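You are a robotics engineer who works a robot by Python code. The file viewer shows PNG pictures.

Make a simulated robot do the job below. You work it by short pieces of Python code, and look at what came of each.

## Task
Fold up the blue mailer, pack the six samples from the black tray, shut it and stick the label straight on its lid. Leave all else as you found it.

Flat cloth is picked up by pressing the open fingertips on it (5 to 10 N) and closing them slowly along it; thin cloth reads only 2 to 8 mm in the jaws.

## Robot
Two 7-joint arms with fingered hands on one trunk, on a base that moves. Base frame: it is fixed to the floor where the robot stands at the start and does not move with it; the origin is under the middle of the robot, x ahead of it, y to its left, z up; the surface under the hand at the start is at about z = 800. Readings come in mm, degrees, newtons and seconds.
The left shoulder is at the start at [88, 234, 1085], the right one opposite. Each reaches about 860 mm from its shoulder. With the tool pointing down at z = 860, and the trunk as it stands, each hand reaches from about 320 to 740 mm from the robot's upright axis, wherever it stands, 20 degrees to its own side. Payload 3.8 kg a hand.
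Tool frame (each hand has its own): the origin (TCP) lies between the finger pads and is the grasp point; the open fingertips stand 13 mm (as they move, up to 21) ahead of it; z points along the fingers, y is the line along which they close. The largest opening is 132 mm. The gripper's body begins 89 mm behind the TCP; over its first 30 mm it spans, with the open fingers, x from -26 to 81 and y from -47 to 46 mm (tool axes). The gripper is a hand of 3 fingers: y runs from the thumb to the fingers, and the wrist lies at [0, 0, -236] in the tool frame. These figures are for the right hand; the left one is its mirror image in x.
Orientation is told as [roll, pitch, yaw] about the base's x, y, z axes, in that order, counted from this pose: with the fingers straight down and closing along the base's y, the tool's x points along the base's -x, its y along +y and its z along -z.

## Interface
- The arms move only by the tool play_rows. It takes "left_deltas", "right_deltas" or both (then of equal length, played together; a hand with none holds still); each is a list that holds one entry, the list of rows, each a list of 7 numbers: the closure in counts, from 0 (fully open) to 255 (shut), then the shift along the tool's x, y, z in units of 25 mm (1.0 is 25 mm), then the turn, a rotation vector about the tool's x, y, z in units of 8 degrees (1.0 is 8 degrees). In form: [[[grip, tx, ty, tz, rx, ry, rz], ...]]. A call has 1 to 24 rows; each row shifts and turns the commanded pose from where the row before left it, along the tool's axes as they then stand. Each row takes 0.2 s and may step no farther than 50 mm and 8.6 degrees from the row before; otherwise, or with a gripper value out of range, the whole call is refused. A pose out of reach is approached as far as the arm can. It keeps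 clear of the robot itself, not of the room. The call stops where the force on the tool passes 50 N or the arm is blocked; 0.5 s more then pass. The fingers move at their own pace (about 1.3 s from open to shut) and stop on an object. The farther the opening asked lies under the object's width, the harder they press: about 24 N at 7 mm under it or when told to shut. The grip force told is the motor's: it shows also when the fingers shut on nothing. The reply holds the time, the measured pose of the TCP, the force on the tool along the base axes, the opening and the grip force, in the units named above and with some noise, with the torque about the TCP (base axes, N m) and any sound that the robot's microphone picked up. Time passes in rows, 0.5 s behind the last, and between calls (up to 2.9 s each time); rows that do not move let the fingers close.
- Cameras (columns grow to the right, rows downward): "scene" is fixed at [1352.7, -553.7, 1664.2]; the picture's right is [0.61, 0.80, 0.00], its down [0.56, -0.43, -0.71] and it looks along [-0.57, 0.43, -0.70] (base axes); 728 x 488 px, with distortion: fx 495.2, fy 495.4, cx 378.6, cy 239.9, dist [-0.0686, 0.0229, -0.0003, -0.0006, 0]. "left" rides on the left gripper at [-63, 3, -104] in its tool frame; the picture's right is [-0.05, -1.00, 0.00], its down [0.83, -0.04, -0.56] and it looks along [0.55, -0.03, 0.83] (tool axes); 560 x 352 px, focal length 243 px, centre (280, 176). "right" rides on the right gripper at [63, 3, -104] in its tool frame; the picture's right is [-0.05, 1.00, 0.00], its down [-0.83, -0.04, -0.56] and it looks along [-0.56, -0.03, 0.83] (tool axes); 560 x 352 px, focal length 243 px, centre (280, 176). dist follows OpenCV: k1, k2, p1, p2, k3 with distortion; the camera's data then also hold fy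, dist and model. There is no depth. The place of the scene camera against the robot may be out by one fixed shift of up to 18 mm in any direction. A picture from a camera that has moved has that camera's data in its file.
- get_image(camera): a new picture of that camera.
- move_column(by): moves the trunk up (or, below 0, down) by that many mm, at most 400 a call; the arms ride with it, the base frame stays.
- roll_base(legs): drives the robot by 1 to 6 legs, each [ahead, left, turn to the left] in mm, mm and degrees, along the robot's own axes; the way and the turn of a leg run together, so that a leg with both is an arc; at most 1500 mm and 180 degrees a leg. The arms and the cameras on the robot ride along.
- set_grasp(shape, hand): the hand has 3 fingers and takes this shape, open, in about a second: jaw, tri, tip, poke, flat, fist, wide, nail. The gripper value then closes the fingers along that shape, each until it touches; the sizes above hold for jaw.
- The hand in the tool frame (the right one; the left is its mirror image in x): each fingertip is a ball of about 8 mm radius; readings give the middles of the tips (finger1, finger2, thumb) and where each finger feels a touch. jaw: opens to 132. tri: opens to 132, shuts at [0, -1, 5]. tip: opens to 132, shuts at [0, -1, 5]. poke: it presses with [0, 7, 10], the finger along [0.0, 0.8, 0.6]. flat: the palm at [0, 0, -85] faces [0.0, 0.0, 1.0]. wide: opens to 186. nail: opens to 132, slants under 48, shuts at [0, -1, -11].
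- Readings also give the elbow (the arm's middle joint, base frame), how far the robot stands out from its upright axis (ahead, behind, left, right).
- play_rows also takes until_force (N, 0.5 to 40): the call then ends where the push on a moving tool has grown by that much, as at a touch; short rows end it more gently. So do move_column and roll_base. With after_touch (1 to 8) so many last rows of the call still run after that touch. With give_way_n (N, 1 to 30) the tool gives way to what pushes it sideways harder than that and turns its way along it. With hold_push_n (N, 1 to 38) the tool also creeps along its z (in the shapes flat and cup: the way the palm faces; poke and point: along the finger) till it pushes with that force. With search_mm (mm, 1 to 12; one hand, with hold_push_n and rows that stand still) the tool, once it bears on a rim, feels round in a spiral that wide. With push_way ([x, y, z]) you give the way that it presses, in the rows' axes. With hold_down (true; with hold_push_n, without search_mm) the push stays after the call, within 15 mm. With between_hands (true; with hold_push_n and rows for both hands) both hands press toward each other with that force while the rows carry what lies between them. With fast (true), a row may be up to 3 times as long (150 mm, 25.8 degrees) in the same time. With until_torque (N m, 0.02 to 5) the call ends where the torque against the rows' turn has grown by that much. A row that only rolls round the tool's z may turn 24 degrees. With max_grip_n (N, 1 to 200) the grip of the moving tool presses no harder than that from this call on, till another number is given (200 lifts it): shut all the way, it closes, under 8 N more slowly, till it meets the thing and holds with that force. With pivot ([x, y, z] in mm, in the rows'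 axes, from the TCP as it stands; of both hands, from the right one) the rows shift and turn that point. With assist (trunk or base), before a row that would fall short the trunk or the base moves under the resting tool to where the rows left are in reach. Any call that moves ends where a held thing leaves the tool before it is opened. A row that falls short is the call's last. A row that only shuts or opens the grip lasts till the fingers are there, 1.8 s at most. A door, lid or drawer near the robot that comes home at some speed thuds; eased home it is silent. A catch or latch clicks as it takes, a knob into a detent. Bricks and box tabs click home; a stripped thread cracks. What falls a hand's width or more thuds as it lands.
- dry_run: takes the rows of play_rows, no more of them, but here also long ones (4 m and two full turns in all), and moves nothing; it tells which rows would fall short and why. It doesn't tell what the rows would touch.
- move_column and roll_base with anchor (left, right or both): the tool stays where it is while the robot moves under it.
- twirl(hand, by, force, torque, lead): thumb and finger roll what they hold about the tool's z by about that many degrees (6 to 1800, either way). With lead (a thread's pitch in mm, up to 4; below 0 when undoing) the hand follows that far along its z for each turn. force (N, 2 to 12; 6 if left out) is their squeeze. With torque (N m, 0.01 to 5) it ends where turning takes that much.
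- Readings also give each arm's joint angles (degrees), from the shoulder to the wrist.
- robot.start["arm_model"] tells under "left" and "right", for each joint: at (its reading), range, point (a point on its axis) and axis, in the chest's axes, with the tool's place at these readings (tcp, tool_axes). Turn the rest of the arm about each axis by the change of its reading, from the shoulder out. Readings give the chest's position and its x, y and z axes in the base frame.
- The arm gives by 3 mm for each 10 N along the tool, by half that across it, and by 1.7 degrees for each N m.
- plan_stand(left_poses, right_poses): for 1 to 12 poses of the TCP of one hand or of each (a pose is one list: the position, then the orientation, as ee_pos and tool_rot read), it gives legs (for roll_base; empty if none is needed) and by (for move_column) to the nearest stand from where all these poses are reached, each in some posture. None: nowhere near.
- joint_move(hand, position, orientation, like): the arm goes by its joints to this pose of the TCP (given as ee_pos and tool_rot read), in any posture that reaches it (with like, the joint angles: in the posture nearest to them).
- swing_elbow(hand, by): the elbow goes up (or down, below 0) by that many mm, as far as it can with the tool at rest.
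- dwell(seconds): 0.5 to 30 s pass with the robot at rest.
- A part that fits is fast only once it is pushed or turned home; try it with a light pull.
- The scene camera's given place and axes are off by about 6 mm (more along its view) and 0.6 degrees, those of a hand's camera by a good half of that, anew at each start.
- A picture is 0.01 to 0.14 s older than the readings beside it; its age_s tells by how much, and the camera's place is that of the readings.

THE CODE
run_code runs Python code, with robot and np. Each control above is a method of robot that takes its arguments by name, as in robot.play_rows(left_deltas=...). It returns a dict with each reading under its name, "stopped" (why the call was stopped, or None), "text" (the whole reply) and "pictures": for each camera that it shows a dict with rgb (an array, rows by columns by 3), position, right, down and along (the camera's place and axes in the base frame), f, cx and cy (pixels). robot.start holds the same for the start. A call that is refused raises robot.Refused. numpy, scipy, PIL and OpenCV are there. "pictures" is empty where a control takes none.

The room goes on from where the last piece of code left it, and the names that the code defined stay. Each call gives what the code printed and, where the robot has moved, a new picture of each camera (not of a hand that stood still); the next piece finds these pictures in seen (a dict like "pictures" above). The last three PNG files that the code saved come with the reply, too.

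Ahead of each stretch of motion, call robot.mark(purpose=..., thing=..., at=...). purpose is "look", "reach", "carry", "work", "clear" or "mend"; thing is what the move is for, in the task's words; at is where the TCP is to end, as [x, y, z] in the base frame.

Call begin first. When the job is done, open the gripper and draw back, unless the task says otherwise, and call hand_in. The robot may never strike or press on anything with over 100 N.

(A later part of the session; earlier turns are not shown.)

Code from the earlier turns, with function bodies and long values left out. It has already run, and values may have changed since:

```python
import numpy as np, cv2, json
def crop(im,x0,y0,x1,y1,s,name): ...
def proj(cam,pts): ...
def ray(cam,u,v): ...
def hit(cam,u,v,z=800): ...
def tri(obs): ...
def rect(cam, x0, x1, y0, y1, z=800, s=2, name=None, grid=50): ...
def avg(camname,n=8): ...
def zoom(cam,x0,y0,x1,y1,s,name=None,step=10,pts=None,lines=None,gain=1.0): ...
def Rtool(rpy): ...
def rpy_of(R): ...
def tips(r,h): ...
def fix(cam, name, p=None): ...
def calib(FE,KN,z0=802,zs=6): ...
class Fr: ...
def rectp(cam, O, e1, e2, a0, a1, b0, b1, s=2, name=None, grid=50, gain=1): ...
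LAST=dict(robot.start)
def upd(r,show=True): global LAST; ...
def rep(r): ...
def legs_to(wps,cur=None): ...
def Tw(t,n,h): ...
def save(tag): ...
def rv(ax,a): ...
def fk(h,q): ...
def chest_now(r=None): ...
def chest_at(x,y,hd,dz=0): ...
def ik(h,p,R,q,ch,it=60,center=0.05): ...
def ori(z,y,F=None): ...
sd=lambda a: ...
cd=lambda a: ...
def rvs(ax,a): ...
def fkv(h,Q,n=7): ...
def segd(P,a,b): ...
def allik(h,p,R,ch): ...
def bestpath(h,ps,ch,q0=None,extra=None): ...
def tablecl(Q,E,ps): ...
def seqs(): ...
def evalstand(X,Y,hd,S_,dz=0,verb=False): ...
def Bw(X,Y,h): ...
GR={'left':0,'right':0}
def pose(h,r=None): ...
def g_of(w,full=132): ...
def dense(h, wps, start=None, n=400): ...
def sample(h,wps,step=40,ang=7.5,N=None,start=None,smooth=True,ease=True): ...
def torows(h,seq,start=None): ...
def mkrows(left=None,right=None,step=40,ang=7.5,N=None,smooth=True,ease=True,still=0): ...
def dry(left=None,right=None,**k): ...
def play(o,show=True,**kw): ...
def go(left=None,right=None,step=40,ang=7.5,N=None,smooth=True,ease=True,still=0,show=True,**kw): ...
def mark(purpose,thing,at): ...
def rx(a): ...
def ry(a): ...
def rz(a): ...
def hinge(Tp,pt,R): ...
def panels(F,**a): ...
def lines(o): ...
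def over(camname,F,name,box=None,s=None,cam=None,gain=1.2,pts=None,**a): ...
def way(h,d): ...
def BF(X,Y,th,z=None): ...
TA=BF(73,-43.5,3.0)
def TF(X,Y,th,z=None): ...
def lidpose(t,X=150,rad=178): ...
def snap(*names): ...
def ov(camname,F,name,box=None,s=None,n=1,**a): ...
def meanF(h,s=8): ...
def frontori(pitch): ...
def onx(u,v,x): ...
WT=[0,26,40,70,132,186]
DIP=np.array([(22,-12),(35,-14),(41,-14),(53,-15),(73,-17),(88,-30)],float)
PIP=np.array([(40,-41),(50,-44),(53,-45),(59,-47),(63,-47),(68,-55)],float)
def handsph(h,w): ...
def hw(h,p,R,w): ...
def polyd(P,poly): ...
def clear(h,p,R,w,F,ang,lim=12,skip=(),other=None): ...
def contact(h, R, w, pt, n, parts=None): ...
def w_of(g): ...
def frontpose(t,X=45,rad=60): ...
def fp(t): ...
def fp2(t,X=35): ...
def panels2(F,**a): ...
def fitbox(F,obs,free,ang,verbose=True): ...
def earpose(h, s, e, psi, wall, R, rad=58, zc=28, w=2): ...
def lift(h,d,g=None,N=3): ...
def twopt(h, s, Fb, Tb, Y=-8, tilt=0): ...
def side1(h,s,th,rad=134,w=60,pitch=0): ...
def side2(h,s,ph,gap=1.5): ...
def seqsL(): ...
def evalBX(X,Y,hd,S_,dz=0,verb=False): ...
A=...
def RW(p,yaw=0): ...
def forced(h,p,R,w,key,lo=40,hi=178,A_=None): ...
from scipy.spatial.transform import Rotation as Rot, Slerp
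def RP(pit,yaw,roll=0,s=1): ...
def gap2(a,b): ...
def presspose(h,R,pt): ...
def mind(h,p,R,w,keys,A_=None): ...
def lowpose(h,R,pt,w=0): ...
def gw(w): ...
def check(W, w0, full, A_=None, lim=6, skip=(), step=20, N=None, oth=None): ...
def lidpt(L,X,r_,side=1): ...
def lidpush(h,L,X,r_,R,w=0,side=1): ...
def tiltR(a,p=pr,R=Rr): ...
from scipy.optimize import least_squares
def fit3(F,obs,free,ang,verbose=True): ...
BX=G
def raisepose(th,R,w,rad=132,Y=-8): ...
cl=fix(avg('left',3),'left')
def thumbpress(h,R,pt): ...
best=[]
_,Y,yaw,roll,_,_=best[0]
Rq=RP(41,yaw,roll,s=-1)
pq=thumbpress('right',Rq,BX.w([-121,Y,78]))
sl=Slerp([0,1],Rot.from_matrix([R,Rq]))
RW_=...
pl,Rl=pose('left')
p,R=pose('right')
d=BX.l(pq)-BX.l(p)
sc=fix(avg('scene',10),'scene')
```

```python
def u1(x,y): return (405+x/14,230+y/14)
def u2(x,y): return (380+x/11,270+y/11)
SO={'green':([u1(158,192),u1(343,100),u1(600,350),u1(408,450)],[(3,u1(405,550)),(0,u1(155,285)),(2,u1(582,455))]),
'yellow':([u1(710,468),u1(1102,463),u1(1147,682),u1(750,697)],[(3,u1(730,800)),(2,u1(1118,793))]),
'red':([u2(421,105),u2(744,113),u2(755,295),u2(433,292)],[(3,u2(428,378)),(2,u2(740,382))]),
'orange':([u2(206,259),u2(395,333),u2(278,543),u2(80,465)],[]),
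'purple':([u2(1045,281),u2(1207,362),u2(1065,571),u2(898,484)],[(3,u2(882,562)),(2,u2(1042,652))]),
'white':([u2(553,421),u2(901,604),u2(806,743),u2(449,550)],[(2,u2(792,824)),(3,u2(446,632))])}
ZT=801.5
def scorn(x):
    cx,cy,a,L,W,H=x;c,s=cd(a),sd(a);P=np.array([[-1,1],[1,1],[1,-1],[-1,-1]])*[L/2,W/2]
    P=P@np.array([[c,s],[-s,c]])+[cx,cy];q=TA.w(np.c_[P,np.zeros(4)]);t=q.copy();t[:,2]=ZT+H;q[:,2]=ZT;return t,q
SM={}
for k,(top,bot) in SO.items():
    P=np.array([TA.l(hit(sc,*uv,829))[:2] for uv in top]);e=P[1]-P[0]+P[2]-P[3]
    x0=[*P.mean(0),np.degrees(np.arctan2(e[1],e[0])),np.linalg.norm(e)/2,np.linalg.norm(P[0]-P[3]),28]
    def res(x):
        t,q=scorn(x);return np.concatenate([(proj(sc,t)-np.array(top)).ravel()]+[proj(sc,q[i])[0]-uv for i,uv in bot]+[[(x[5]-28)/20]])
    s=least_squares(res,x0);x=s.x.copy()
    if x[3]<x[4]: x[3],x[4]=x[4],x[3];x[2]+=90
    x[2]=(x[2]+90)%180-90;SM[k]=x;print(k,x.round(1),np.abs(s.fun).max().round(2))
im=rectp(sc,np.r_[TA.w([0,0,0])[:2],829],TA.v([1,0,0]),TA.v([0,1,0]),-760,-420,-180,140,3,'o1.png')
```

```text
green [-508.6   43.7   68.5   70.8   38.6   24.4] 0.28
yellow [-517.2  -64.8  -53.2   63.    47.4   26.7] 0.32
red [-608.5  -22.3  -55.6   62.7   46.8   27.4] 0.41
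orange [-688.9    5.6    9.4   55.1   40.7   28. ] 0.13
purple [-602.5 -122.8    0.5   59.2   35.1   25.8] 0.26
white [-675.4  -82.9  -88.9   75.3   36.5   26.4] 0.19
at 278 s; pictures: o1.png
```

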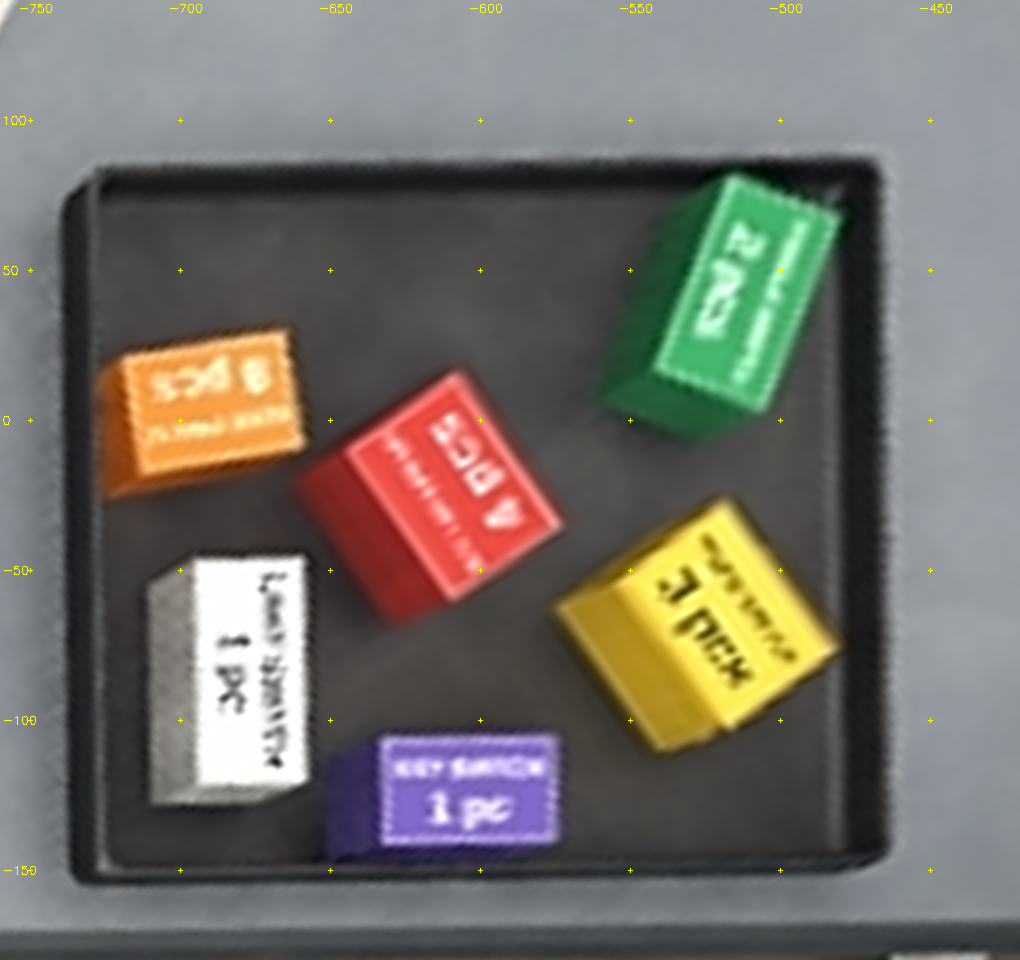

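```python
print(WT,DIP,PIP)
BT=Fr(*TA.w([-230,-15,0])[:2],TA.th,BX.o[2])
def Rdown(psi,F,tilt=0,lean=0):
    # psi: direction of the fingers' side; tilt: wrist toward the camera side; lean: wrist toward the thumb
    R=ori([0,0,-1],[cd(psi),sd(psi),0],F);return R@ry(tilt)@rx(-lean)
R=Rdown(0,BT,10,0);print((BT.R.T@R).round(2),(BT.R.T@Rdown(0,BT,0,10)).round(2))
LAY={'green':(-35,38,0,3),'red':(34,41,0,4),'yellow':(34,-28,0,4),'orange':(-35,-31,0,4),'purple':(-79,4,90,3),'white':(82,4,90,3)}
PICK={'green':(-21.5,4),'red':(34.4,4),'yellow':(36.8,4),'orange':(99.4,4),'purple':(0.5,3),'white':(91.1,3)}
for k,(X,Y,ps,_) in LAY.items():
    x=SM[k];w=x[PICK[k][1]]+9;tl=8 if (Y>20) else 0
    R=Rdown(ps,BT,tl);p=BT.w([X,Y,x[5]-8+4]);print(k,round(w),clear('left',p,R,w,BT,A,14,skip=('base','table')))
    R0=Rdown(PICK[k][0],TA,tl);p0=np.r_[TA.w([x[0],x[1],0])[:2],ZT+x[5]-4]
    b,qs,Es=bestpath('left',[(p0+[0,0,120],R0),(p0,R0)],chest_now());b2,qs2,Es2=bestpath('left',[(p+[0,0,120],R),(p,R)],chest_now())
    print('   ',round(b),qs[-1],round(b2),qs2[-1])
print(LAST['left_joint angles'])
```

```text
[0, 26, 40, 70, 132, 186] [[ 22. -12.]
 [ 35. -14.]
 [ 41. -14.]
 [ 53. -15.]
 [ 73. -17.]
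 [ 88. -30.]] [[ 40. -41.]
 [ 50. -44.]
 [ 53. -45.]
 [ 59. -47.]
 [ 63. -47.]
 [ 68. -55.]]
[[-0.   1.   0. ]
 [ 1.   0.   0.2]
 [ 0.2  0.  -1. ]] [[ 0.   1.   0.2]
 [ 1.   0.  -0. ]
 [ 0.   0.2 -1. ]]
green 48 []
    25 [126.  20. 120.  90.  89.  76.  -7.] 25 [103.  77. -78. 110.  85. -77. -25.]
red 56 []
    25 [121.  27. 114.  95.  92.  76.  35.] 25 [111.  66. -84. 106.  86. -77. -18.]
yellow 56 []
    25 [ 124.   14.  114.  109.  -92.  -80. -142.] 25 [120.  69. -96. 114.  97. -72. -14.]
orange 50 []
    25 [116.  48. 120.  59.  76.  80. 117.] 25 [113.  81. -90. 118.  95. -75. -22.]
purple 68 ['back:f24:8', 'lid:f24:9']
    25 [122.  29. 114. 107.  86.  79. -11.] 25 [ 111.   84.  -90.  110.  -83.   75. -123.]
white 84 ['front:th4:14', 'back:f24:7', 'lid:f24:8', 'inR:f14:12']
    25 [116.  41. 114.  85.  84.  81.  89.] 25 [ 117.   59.  -90.  103.  -83.   76. -105.]
[90.9, 50.4, -51.8, 103.9, 80.1, -89.8, -26.6]
at 278 s; pictures: none, as the robot has not moved
```

```python
pr,Rr=pose('right');pl,Rl=pose('left')
Rpk=TA.R@BX.R.T@RP(42,12,0,s=-1);ppk=np.r_[TA.w([35,-55,0])[:2],BX.o[2]+165]
mark('clear','blue mailer',ppk)
r=go(right=[(pr+[0,0,34],Rr,255)],left=[(pl+[0,0,0.8],Rl,255)],N=3,ease=False,max_grip_n=24,show=False);print(r['stopped'])
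pr,Rr=pose('right');pl,Rl=pose('left')
pt=BT.w(BX.l(pl));Rt=BT.R@BX.R.T@Rl
RW_=[(pr+BX.v([25,-15,28]),Rr,255),(BX.w([-30,-20,155]),Rr,255),(ppk,Rpk,255)]
n=16
oR=torows('right',sample('right',RW_,N=9))+[[255,0,0,0,0,0,0]]*(n-9)
oL=[[255,0,0,0,0,0,0]]*3+torows('left',sample('left',[(pt,Rt,255)],N=n-3))
print(robot.dry_run(left_deltas=[oL],right_deltas=[oR])['text'][:60])
mark('carry','blue mailer',pt)
r=play({'left':oL,'right':oR})
BX=BT;B=BX
sc=fix(avg('scene',4),'scene');over('scene',BX,'o1.png',(400,60,600,280),4.5,cam=sc,**A)
cr=fix(avg('right',3),'right');over('right',BX,'o2.png',None,2,cam=cr,**A)
```

```text
None
every row is in reach
left fingertips at the last pose, as n
L: B[-376.9 -122.9   34.6] rot[11.7, 5.0, 17.4] F_B[-0.7 -0.2 -1.4] T[-0.02, 0.0, -0.04] w11.1 f24.0
R: B[  3.1 -41.9 163.5] rot[48.1, -0.3, -175.8] F_B[ 0.2 -0.2 -0.4] T[-0.04, 0.01, 0.01] w0.0 f23.8
t 282.9 stopped None ['left_touch: [[-11.0, 8.8, 3.1], [12.0, 8.3, 4.2], [0.8, -1.6, 1.7]]', "left joints allow a turn about the tool's z of: [130.0, -210.0]", "right joints allow a turn about the tool's z of: [210.0, -150.0]"]
at 283 s; pictures: scene, right, left, o1.png, o2.png
```

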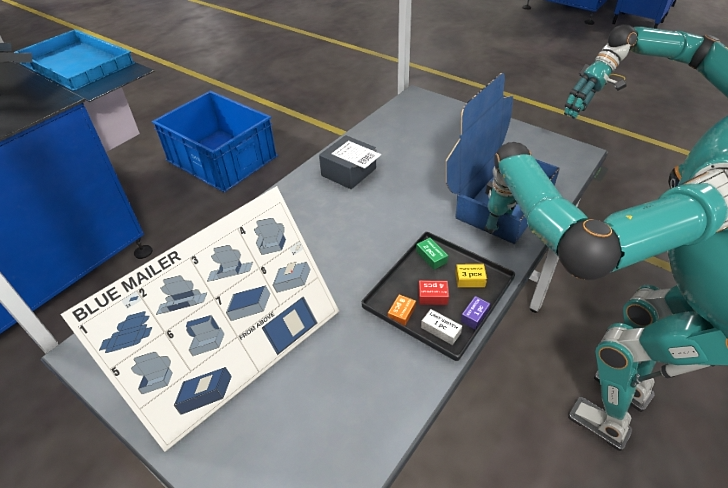

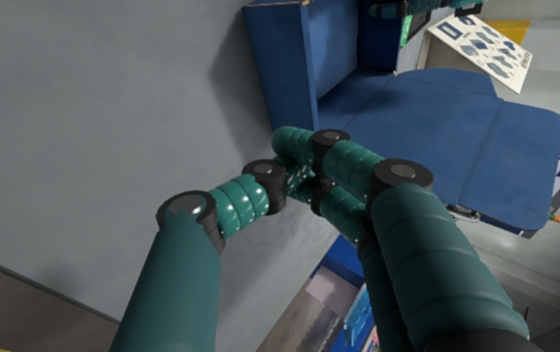

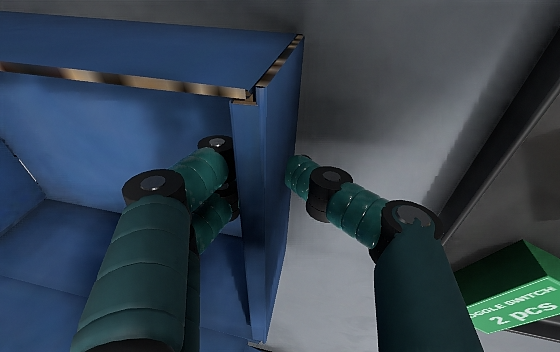

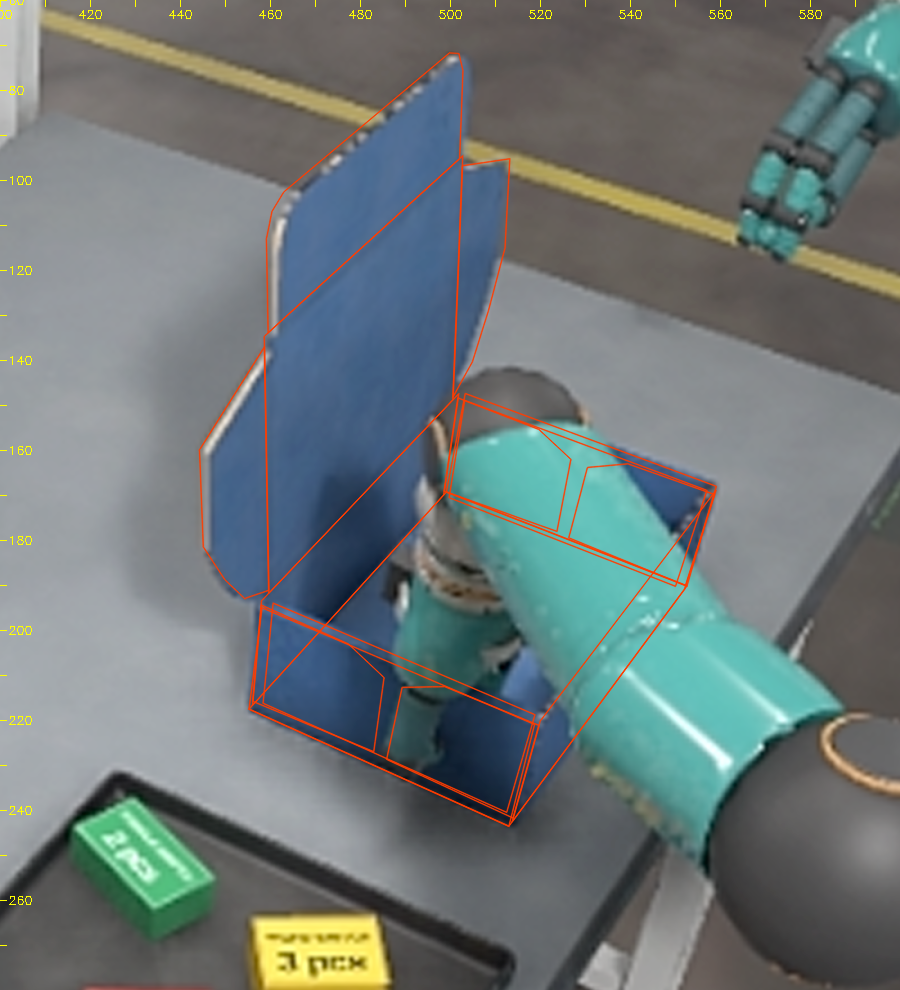

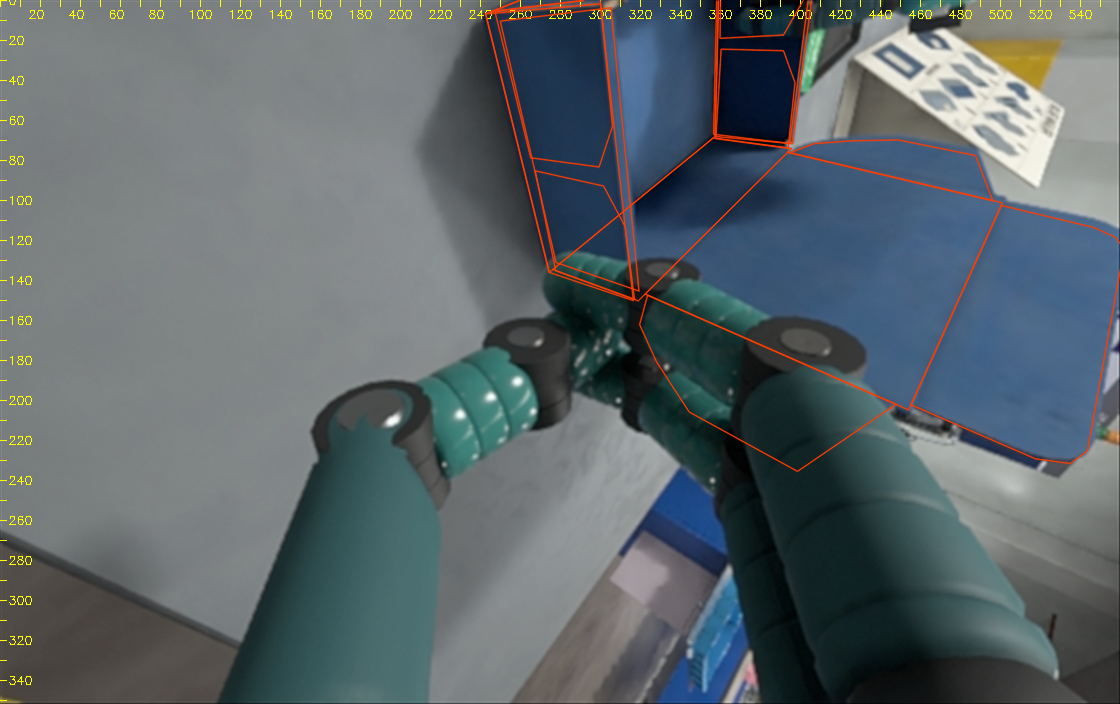

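```python
print('board corner TA',TA.l(hit(sc,339,314,799))[:2],TA.l(hit(sc,165,450,799))[:2])
def pickpose(k,tl=0,dy=0,dx=0,dz=0):
    x=SM[k];R=Rdown(PICK[k][0],TA,tl);c=np.r_[TA.w([x[0],x[1],0])[:2],ZT+x[5]-8+dz]   # middle between the tip balls
    R0=Rdown(PICK[k][0],TA);return c-4.6*R[:,2]+dy*R0[:,1]+dx*R0[:,0],R
pl,Rl=pose('left');pg,Rg=pickpose('green',8)
mark('reach','green sample',pg)
r=robot.play_rows(left_deltas=[[[g_of(36),0,0,0,0,0,0]]]);GR['left']=g_of(36);upd(r,False)
LW=[(pl+[0,0,40],Rl,g_of(38)),(pl+BX.v([-10,4,72]),Rl,g_of(44)),((pl+pg)/2+[0,0,82],Rg,g_of(52)),(pg+[0,0,48],Rg,g_of(52))]
r=go(left=LW,step=32)
def sampov(cam,name,ks=None,s=2,box=(0,0,560,352)):
    L=[]
    for k in ks or SM:
        t,q=scorn(SM[k]);L.append(np.r_[t,t[:1]]);L+= [np.array([t[i],q[i]]) for i in range(4)]
    zoom(cam,*box,s,name,lines=L,gain=1.5)
cl=fix(avg('left',4),'left');sampov(cl,'o1.png',s=2.5)
```

```text
board corner TA [-765.1  116. ] [-1176.2   176.8]
L: B[-279.7   56.3   69.8] rot[0.1, 8.2, -4.9] F_B[-0.4 -0.1 -0.7] T[-0.01, -0.01, 0.01] w51.9 f0.1
R: B[264.6 -39.3 163.6] rot[48.1, -0.3, -175.8] F_B[0.2 0.7 0.5] T[0.0, -0.02, 0.01] w0.0 f24.4
t 287.5 stopped None ["left joints allow a turn about the tool's z of: [80.0, -260.0]"]
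at 288 s; pictures: scene, left, o1.png
```

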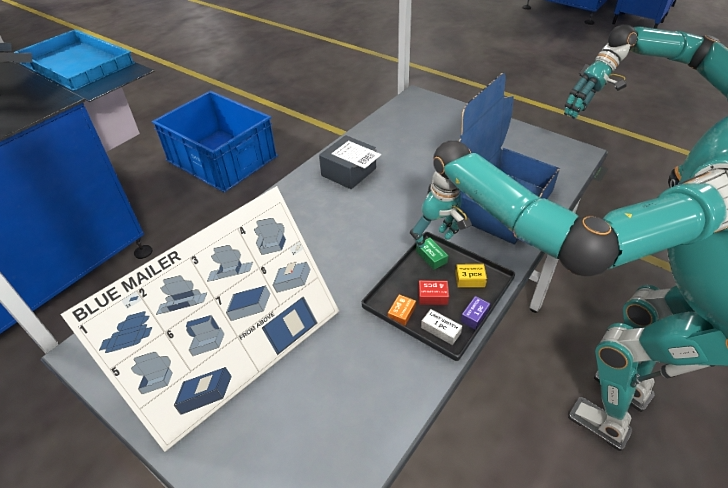

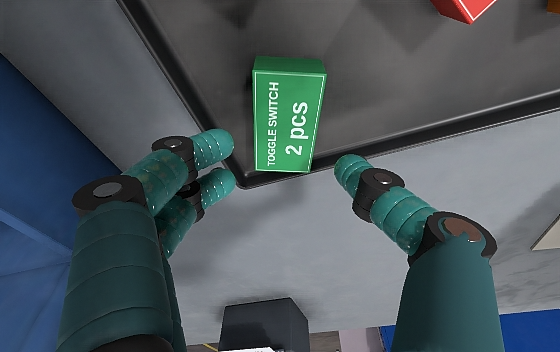

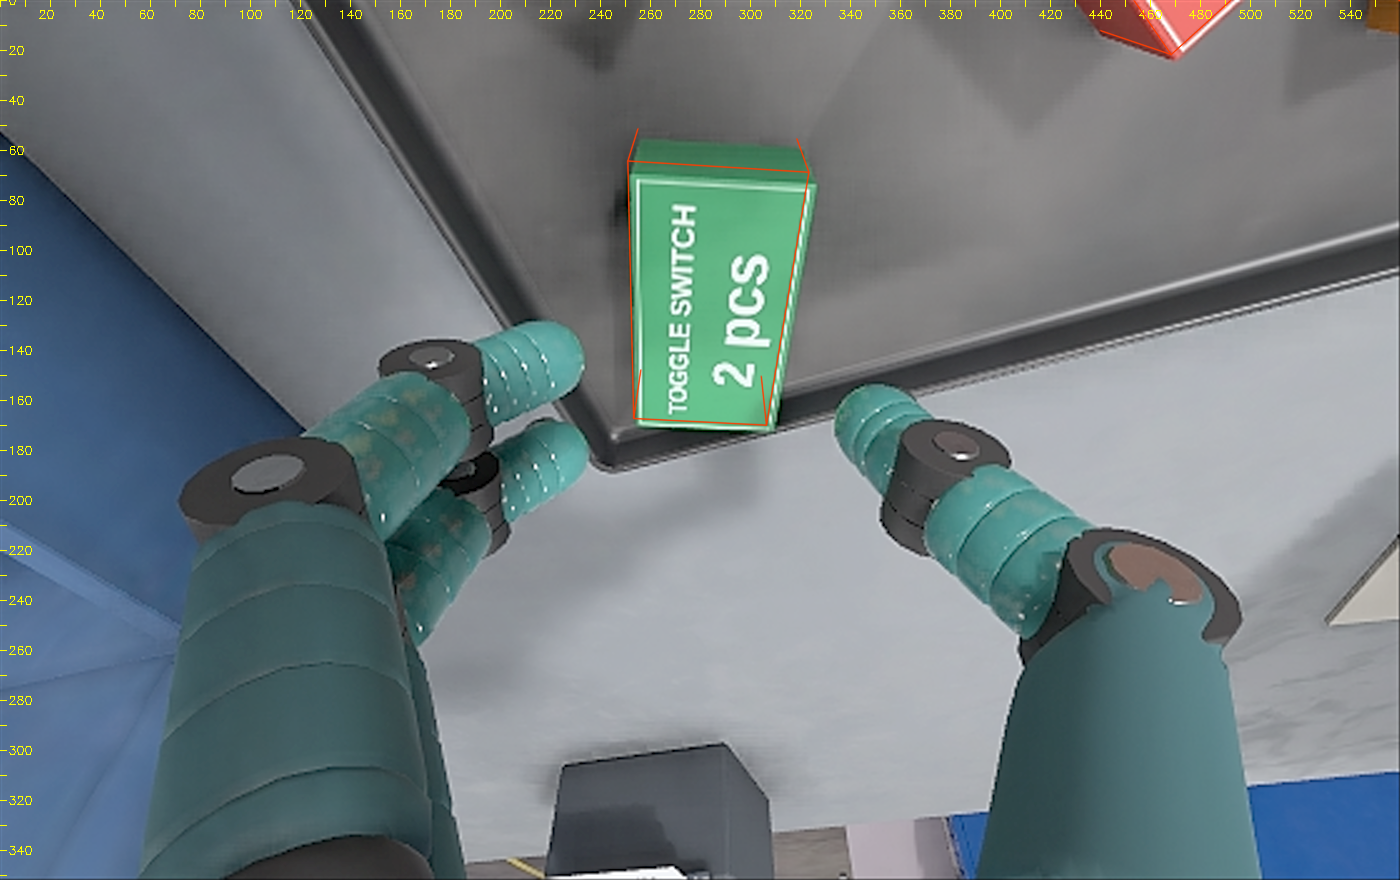

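```python
p,e=tri([(sc,426.2,231.3),(cl,245,188.5)]);print('rim corner',TA.l(p)[:2],p[2],e)
for a,b in zip(SO['green'][0],[(310,173),(254,171),(252,69),(326.5,73)]):
    q,e=tri([(sc,)+a,(cl,)+b]);print(TA.l(q)[:2],q[2].round(1),np.round(e,1))
for uv in[(120,0),(200,135),(560,107),(400,147)]: print('outer',TA.l(hit(cl,*uv,p[2]))[:2])
for uv in[(139,0),(205,122),(560,92),(400,133)]: print('floor edge',TA.l(hit(cl,*uv,ZT))[:2])
P=np.array([TA.l(hit(cl,*uv,827))[:2] for uv in[(310,173),(254,171),(252,69),(326.5,73)]]);print(P,P.mean(0))
```

```text
rim corner [-463.    88.1] 824.5579248347087 [0.6118742942204114, 0.6118742942203786]
[-516.3   82.7] 829.5 [1.2 1.2]
[-478.7   69.5] 828.7 [1.2 1.2]
[-503.1    4.8] 826.4 [1.1 1.1]
[-540.5   18.9] 826.7 [1.2 1.2]
outer [-456.9  -40.7]
outer [-454.2   34.4]
outer [-667.9   83. ]
outer [-578.4   84.3]
floor edge [-453.8  -39.2]
floor edge [-450.3   36.7]
floor edge [-686.4   89.6]
floor edge [-586.1   90.3]
[[-515.5   86.4]
 [-477.2   72.2]
 [-503.4    5.8]
 [-540.5   20. ]] [-509.2   46.1]
at 288 s; pictures: none, as the robot has not moved
```

```python
SM['green'][:2]=[-509.3,45.2];SM['green'][5]=25.5
TL={'green':8,'red':8,'orange':0,'yellow':0,'white':0,'purple':0}
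LAY.update(purple=(-79,1,90,3),white=(82,1,90,3))
def placepose(k):
    X,Y,ps,_=LAY[k];R=Rdown(ps,BX,TL[k]);c=BX.w([X,Y,0]);c[2]=ZT+SM[k][5]-8-0.3;return c-4.6*R[:,2],R
def grab(k,extra=10,**kw):
    p,R=pickpose(k,TL[k],**kw);w=SM[k][PICK[k][1]];mark('reach',k+' sample',p)
    r=go(left=[(p+[0,0,14],R,g_of(w+extra)),(p,R,g_of(w+extra))],step=18,show=False,max_grip_n=10)
    if r['stopped']: rep(r);return r
    r=robot.play_rows(left_deltas=[[[g_of(w-12),0,0,0,0,0,0]]],max_grip_n=10);GR['left']=g_of(w-12);upd(r,True);print('width',w);return r
def carry(k,via,do=True):
    p0,R0=pose('left');p,R=placepose(k);g=GR['left'];sl=Slerp([0,1],Rot.from_matrix([R0,R]));zc=BX.o[2]+122
    W=[(p0+[0,0,35],R0,g)]+[(np.r_[BX.w([X,Y,0])[:2],BX.o[2]+z],sl(u).as_matrix(),g) for X,Y,z,u in via]+[(np.r_[p[:2]+BX.v([-8,0,0])[:2],zc-14],R,g),(p+[0,0,55],R,g),(p+[0,0,10],R,g),(p,R,g)]
    if not do:
        check({'left':W},{'left':SM[k][PICK[k][1]]},{'left':132},step=34,lim=10,skip=('base','table'));return W
    mark('carry',k+' sample',p);return go(left=W,step=34,ang=7.8)
r=grab('green')
W=carry('green',[(-255,38,95,.25),(-170,22,122,.7),(-95,30,122,1)],False)
```

```text
L: B[-279.9   60.9   21. ] rot[0.0, 8.0, -5.5] F_B[ 0.2 -0.1  0.8] T[0.04, 0.0, 0.0] w37.6 f9.9
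R: B[264.5 -39.2 163.5] rot[48.1, -0.3, -175.8] F_B[ 0.1 -0.8 -0.4] T[0.03, 0.02, -0.04] w0.0 f24.1
t 289.8 stopped None ['left_mean force: [0.11, 0.26, 0.29]', 'left_touch: [[-11.7, 20.5, 5.0], [11.0, 20.6, 5.7], [0.4, -19.4, 3.6]]', 'right_mean force: [0.09, 0.01, -0.04]', "left joints allow a turn about the tool's z of: [80.0, -260.0]"]
width 38.560252711372605
0 [([-280.0, 61.0, 36.0], 27)] [] 
1 [([-279.0, 59.0, 64.0], 27)] [] 
2 [([-263.0, 43.0, 89.0], 27)] [] 
3 [([-241.0, 34.0, 103.0], 27)] [] 
4 [([-212.0, 27.0, 115.0], 27)] [] 
5 [([-181.0, 23.0, 121.0], 27)] [] 
6 [([-151.0, 22.0, 122.0], 27)] [] 
7 [([-120.0, 26.0, 122.0], 27)] [] 
8 [([-89.0, 31.0, 122.0], 27)] [] 
9 [([-56.0, 36.0, 115.0], 27)] [] 
10 [([-39.0, 37.0, 99.0], 27)] [] 
11 [([-35.0, 37.0, 66.0], 27)] [] 
12 [([-35.0, 37.0, 36.0], 27)] [] 
13 [([-35.0, 37.0, 22.0], 27)] []
at 290 s; pictures: scene, left
```

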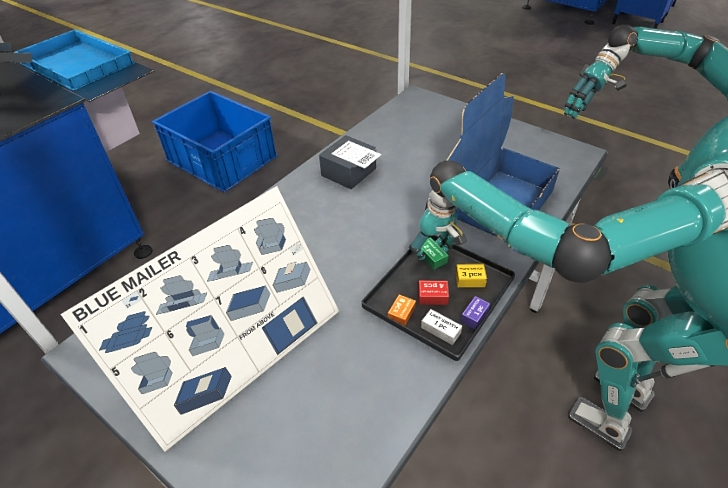

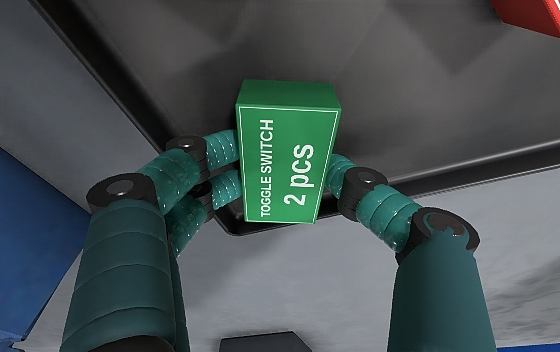

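```python
def release_to(k,nxt,via,extra=8,hover=46):
    w=SM[k][PICK[k][1]];mark('clear',k+' sample',pose('left')[0]+[0,0,90])
    r=robot.play_rows(left_deltas=[[[g_of(w+extra),0,0,0,0,0,0]]]);GR['left']=g=g_of(w+extra);upd(r,False)
    p0,R0=pose('left');p,R=pickpose(nxt,TL[nxt]);g2=g_of(SM[nxt][PICK[nxt][1]]+12);sl=Slerp([0,1],Rot.from_matrix([R0,R]))
    W=[(p0+[0,0,35],R0,g),(p0+BX.v([-6,-2,72]),R0,g)]+[(np.r_[BX.w([X,Y,0])[:2],BX.o[2]+z],sl(u).as_matrix(),g+(g2-g)*u) for X,Y,z,u in via]+[(p+[0,0,hover],R,g2)]
    mark('reach',nxt+' sample',p);return go(left=W,step=38,ang=7.8)
r=carry('green',[(-255,38,95,.25),(-170,22,122,.7),(-95,30,122,1)])
assert not r['stopped']
cl=fix(avg('left',2),'left');over('left',BX,'o2.png',None,2,cam=cl,**A)
r=release_to('green','red',[(-110,20,112,.15),(-260,5,105,.7)])
cl=fix(avg('left',4),'left');sampov(cl,'o1.png',[k for k in SM if k!='green'],s=2.5)
```

```text
L: B[-35.3  38.8  22.4] rot[-0.1, 8.1, 16.5] F_B[-0.3 -0.5 -0.3] T[0.02, 0.01, -0.01] w37.1 f10.0
R: B[264.5 -39.2 163.8] rot[48.1, -0.3, -175.8] F_B[-0.3 -0.6  0.2] T[-0.02, -0.02, 0.0] w0.0 f23.9
t 293.0 stopped None ['left_touch: [[-11.8, 21.0, 4.9], [10.8, 20.5, 5.0], [0.0, -19.4, 4.1]]', "left joints allow a turn about the tool's z of: [140.0, -200.0]"]
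L: B[-377.4   -9.2   71. ] rot[0.3, 7.9, 51.0] F_B[-0.1  0.3  0.1] T[-0.01, -0.01, 0.02] w57.9 f0.0
R: B[264.7 -39.2 163.5] rot[48.1, -0.3, -175.8] F_B[-0.6  0.4  0.2] T[0.0, 0.02, 0.0] w0.0 f23.8
t 297.3 stopped None ["left joints allow a turn about the tool's z of: [120.0, -250.0]"]
at 297 s; pictures: scene, left, o2.png, o1.png
```

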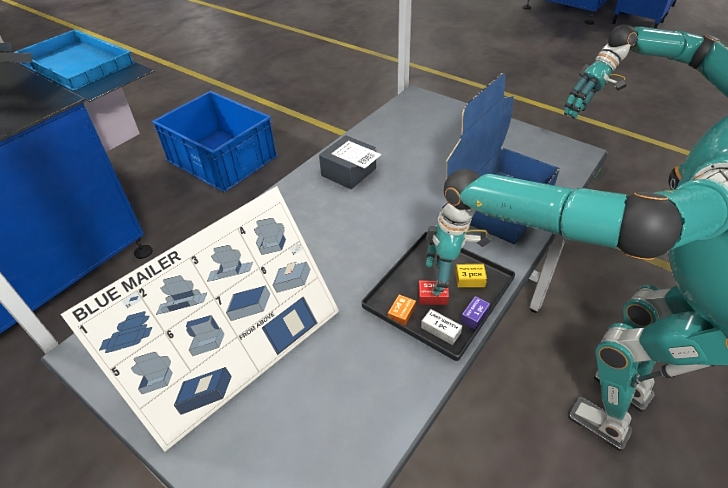

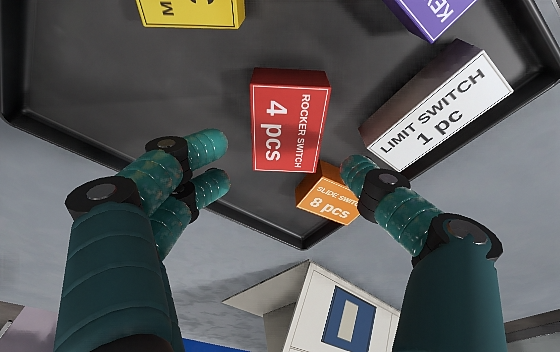

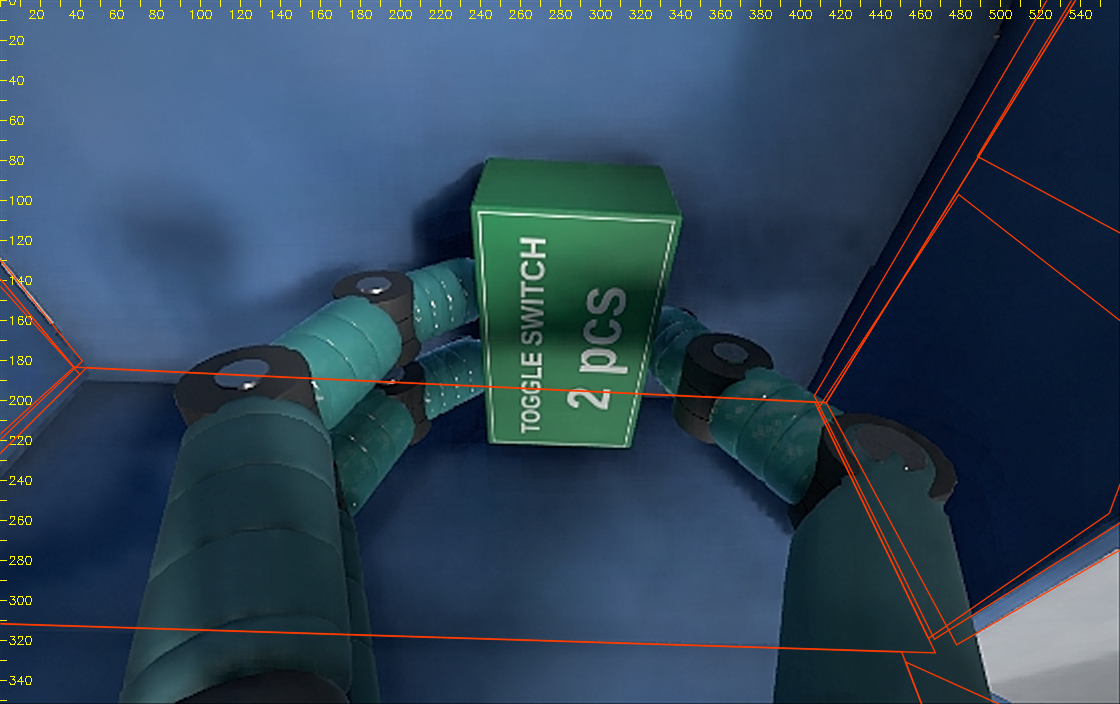

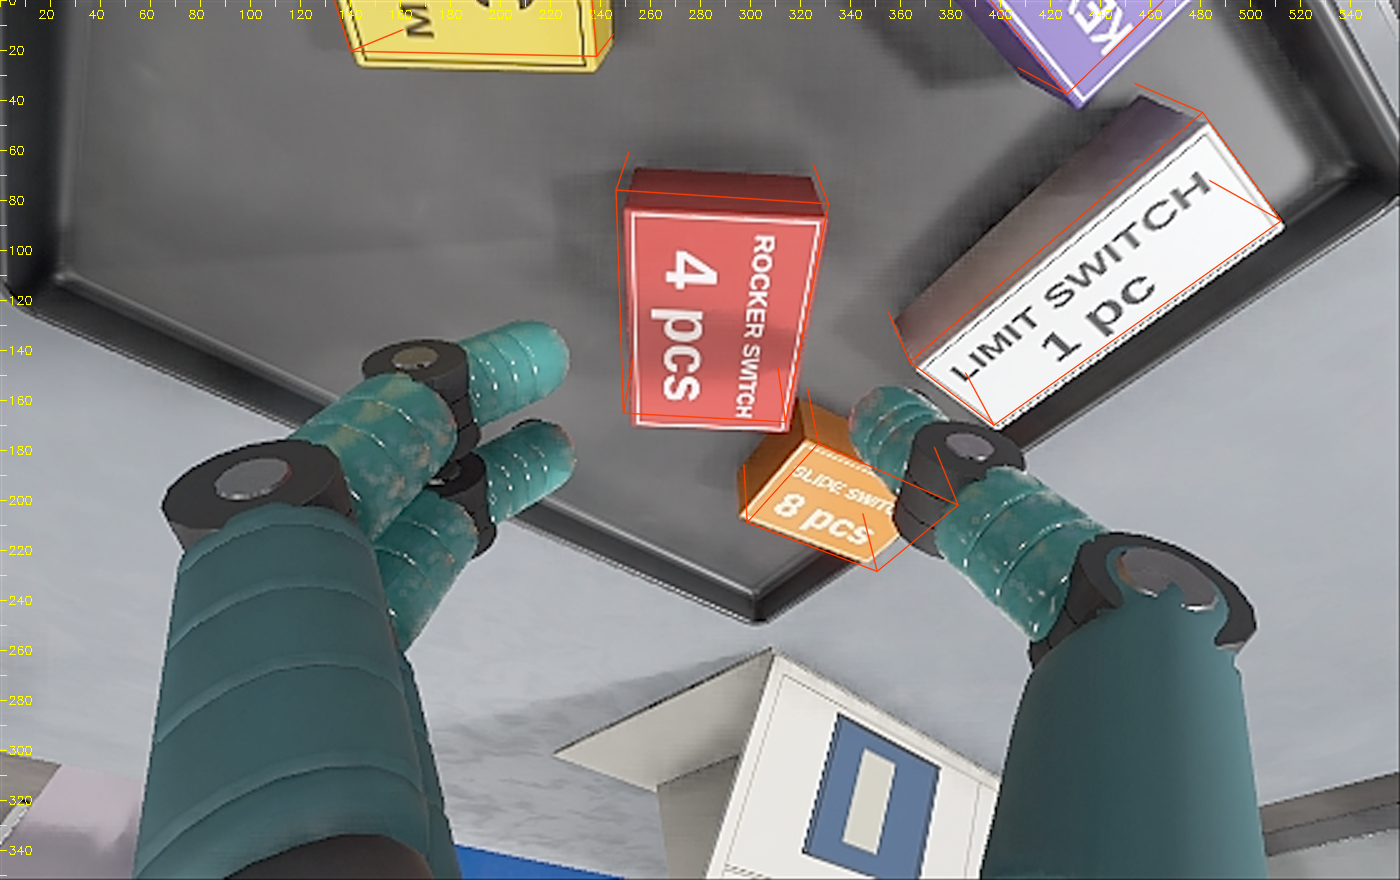

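```python
def refit(k,cam,uvs,z=None):
    x=SM[k];t,_=scorn(x);z=z or ZT+x[5];d=[]
    for uv in uvs:
        q=hit(cam,*uv,z);i=np.linalg.norm(t-q,axis=1).argmin();d.append(TA.l(q)[:2]-TA.l(t[i])[:2])
    d=np.array(d);print(k,d.round(1).tolist());x[:2]+=d.mean(0)
refit('red',cl,[(250,83),(331,86),(316,172),(253,171)])
refit('white',cl,[(484,48),(513,91),(398,171),(366,147)])
refit('yellow',cl,[(143,27),(238,29)])
refit('purple',cl,[(432,43)])
SM['orange'][5]=25.5
refit('orange',cl,[(323,176),(296,206),(349,227)])
r=grab('red');assert not r['stopped']
r=carry('red',[(-330,0,92,.25),(-175,12,122,.75),(-50,30,124,1)]);assert not r['stopped']
cl=fix(avg('left',2),'left');over('left',BX,'o2.png',None,2,cam=cl,**A)
r=release_to('red','yellow',[(-50,15,112,.15),(-185,-20,108,.7)])
cl=fix(avg('left',4),'left');sampov(cl,'o1.png',['yellow','purple','white','orange'],s=2.5)
```

```text
red [[-3.8, 2.0], [-1.8, 1.9], [-3.3, 1.5], [-5.2, 3.0]]
white [[-2.8, -0.3], [-2.1, 0.5], [-1.3, 0.3], [-2.8, 0.4]]
yellow [[-2.0, 1.9], [-1.3, 2.5]]
purple [[-4.4, -0.3]]
orange [[1.5, 2.5], [2.1, 0.8], [-0.2, 1.5]]
L: B[-381.1   -6.7   23.6] rot[-0.3, 7.9, 50.9] F_B[ 0.1 -0.8  0.8] T[0.02, -0.01, -0.01] w41.4 f9.9
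R: B[264.6 -39.2 163.5] rot[48.1, -0.3, -175.8] F_B[-0.5  0.   0.1] T[-0.01, 0.0, 0.04] w0.0 f24.0
t 299.9 stopped None ['left_mean force: [0.08, -0.08, -0.12]', 'left_touch: [[-11.8, 22.9, 4.4], [11.5, 23.2, 5.3], [-0.8, -21.5, 3.8]]', 'right_mean force: [-0.14, 0.28, 0.1]', "left joints allow a turn about the tool's z of: [120.0, -210.0]"]
width 46.76489131537177
L: B[32.2 40.7 23.4] rot[-0.3, 8.1, 16.3] F_B[-0.   0.3 -1. ] T[-0.03, 0.0, 0.01] w41.1 f9.9
R: B[264.6 -39.3 163.7] rot[48.1, -0.3, -175.8] F_B[-0.9 -0.3  0.1] T[0.02, 0.03, 0.0] w0.0 f23.8
t 304.0 stopped None ['left_touch: [[-11.9, 22.4, 4.3], [11.7, 21.9, 4.6], [-0.2, -22.3, 4.2]]', "left joints allow a turn about the tool's z of: [150.0, -200.0]"]
L: B[-287.7  -48.5   69.8] rot[0.4, -0.4, 53.3] F_B[-0.4  0.7  0.6] T[0.0, 0.01, 0.0] w59.0 f0.1
R: B[264.7 -39.2 163.5] rot[48.1, -0.3, -175.8] F_B[-0.3  0.3 -0.6] T[0.01, -0.01, -0.02] w0.0 f23.8
t 308.3 stopped None ["left joints allow a turn about the tool's z of: [140.0, -200.0]"]
at 308 s; pictures: scene, left, o2.png, o1.png
```

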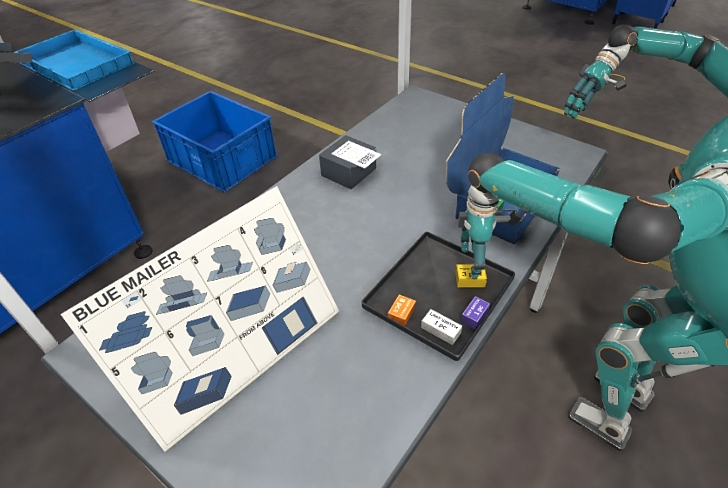

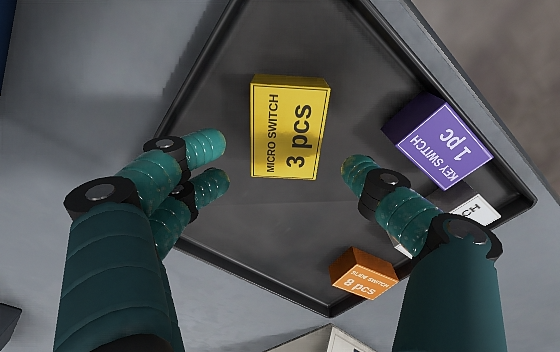

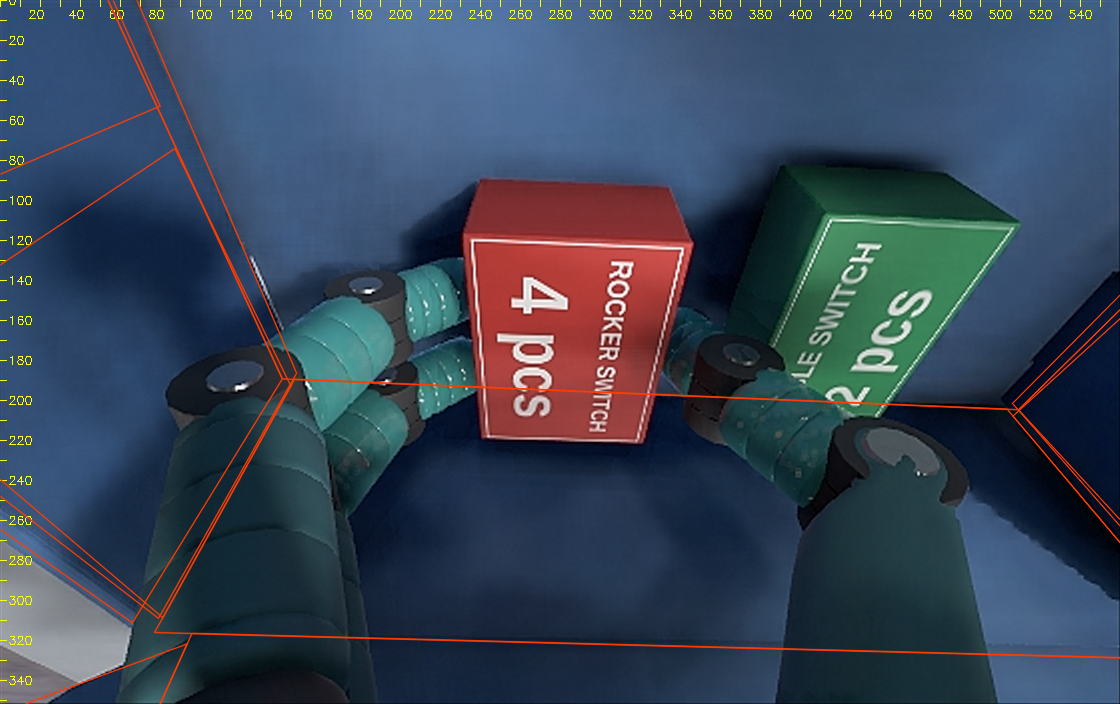

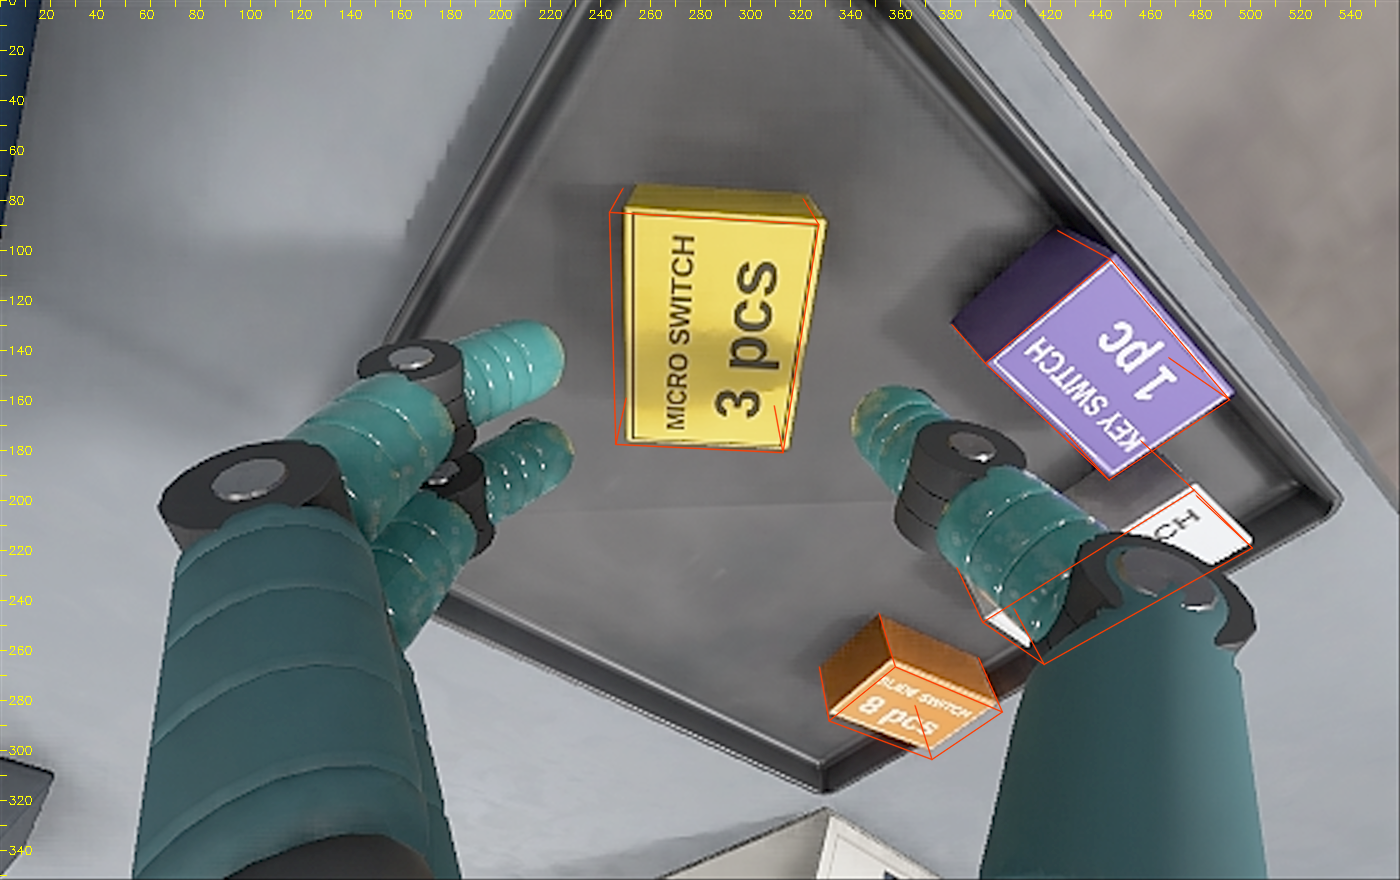

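```python
refit('yellow',cl,[(250,83),(331,87),(316,179),(250,177)]);SM['yellow'][4]=44
r=grab('yellow');assert not r['stopped']
r=carry('yellow',[(-245,-45,96,.25),(-160,-38,122,.65),(-50,-28,124,1)]);assert not r['stopped']
cl=fix(avg('left',2),'left');over('left',BX,'o2.png',None,2,cam=cl,**A)
SM['orange'][4]=39
r=release_to('yellow','orange',[(-60,-25,112,.15),(-200,-10,116,.5),(-350,10,100,.85)])
cl=fix(avg('left',4),'left');sampov(cl,'o1.png',['purple','white','orange'],s=2.5)
```

```text
yellow [[-2.2, -3.1], [-0.5, -2.3], [-0.5, -2.5], [-1.8, -2.2]]
L: B[-293.2  -49.4   23.9] rot[-0.2, 0.2, 53.1] F_B[-1.2  0.7  0. ] T[0.03, 0.04, 0.03] w40.5 f9.8
R: B[264.6 -39.3 163.6] rot[48.1, -0.3, -175.8] F_B[-0.1  0.2  0.5] T[0.0, -0.03, -0.02] w0.0 f24.2
t 310.6 stopped None ['left_mean force: [-0.19, 0.01, -0.18]', 'left_touch: [[-11.3, 22.3, 4.2], [11.8, 22.8, 5.1], [-0.4, -21.5, 5.2]]', 'right_mean force: [-0.11, -0.4, 0.01]', "left joints allow a turn about the tool's z of: [140.0, -200.0]"]
width 44.0
L: B[ 35.5 -27.7  21.6] rot[0.0, -0.1, 16.3] F_B[ 0.9  0.1 -0.2] T[-0.02, -0.01, -0.02] w40.3 f10.7
R: B[264.9 -38.9 163.6] rot[48.1, -0.3, -175.8] F_B[-0.  -0.5 -0.3] T[-0.01, -0.01, 0.04] w0.0 f24.2
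t 314.0 stopped None ['left_touch: [[-11.4, 23.0, 4.9], [12.2, 22.6, 4.9], [0.5, -22.7, 4.1]]', "left joints allow a turn about the tool's z of: [150.0, -190.0]"]
L: B[-458.3   21.    69.7] rot[-0.2, 0.1, 115.7] F_B[ 0.5 -0.6  0.5] T[-0.04, -0.01, -0.01] w50.6 f0.0
R: B[264.9 -39.2 163.6] rot[48.1, -0.3, -175.8] F_B[ 1.2 -1.2  0. ] T[0.0, 0.04, -0.01] w0.0 f24.1
t 319.0 stopped None ["left joints allow a turn about the tool's z of: [170.0, -170.0]"]
at 319 s; pictures: scene, left, o2.png, o1.png
```

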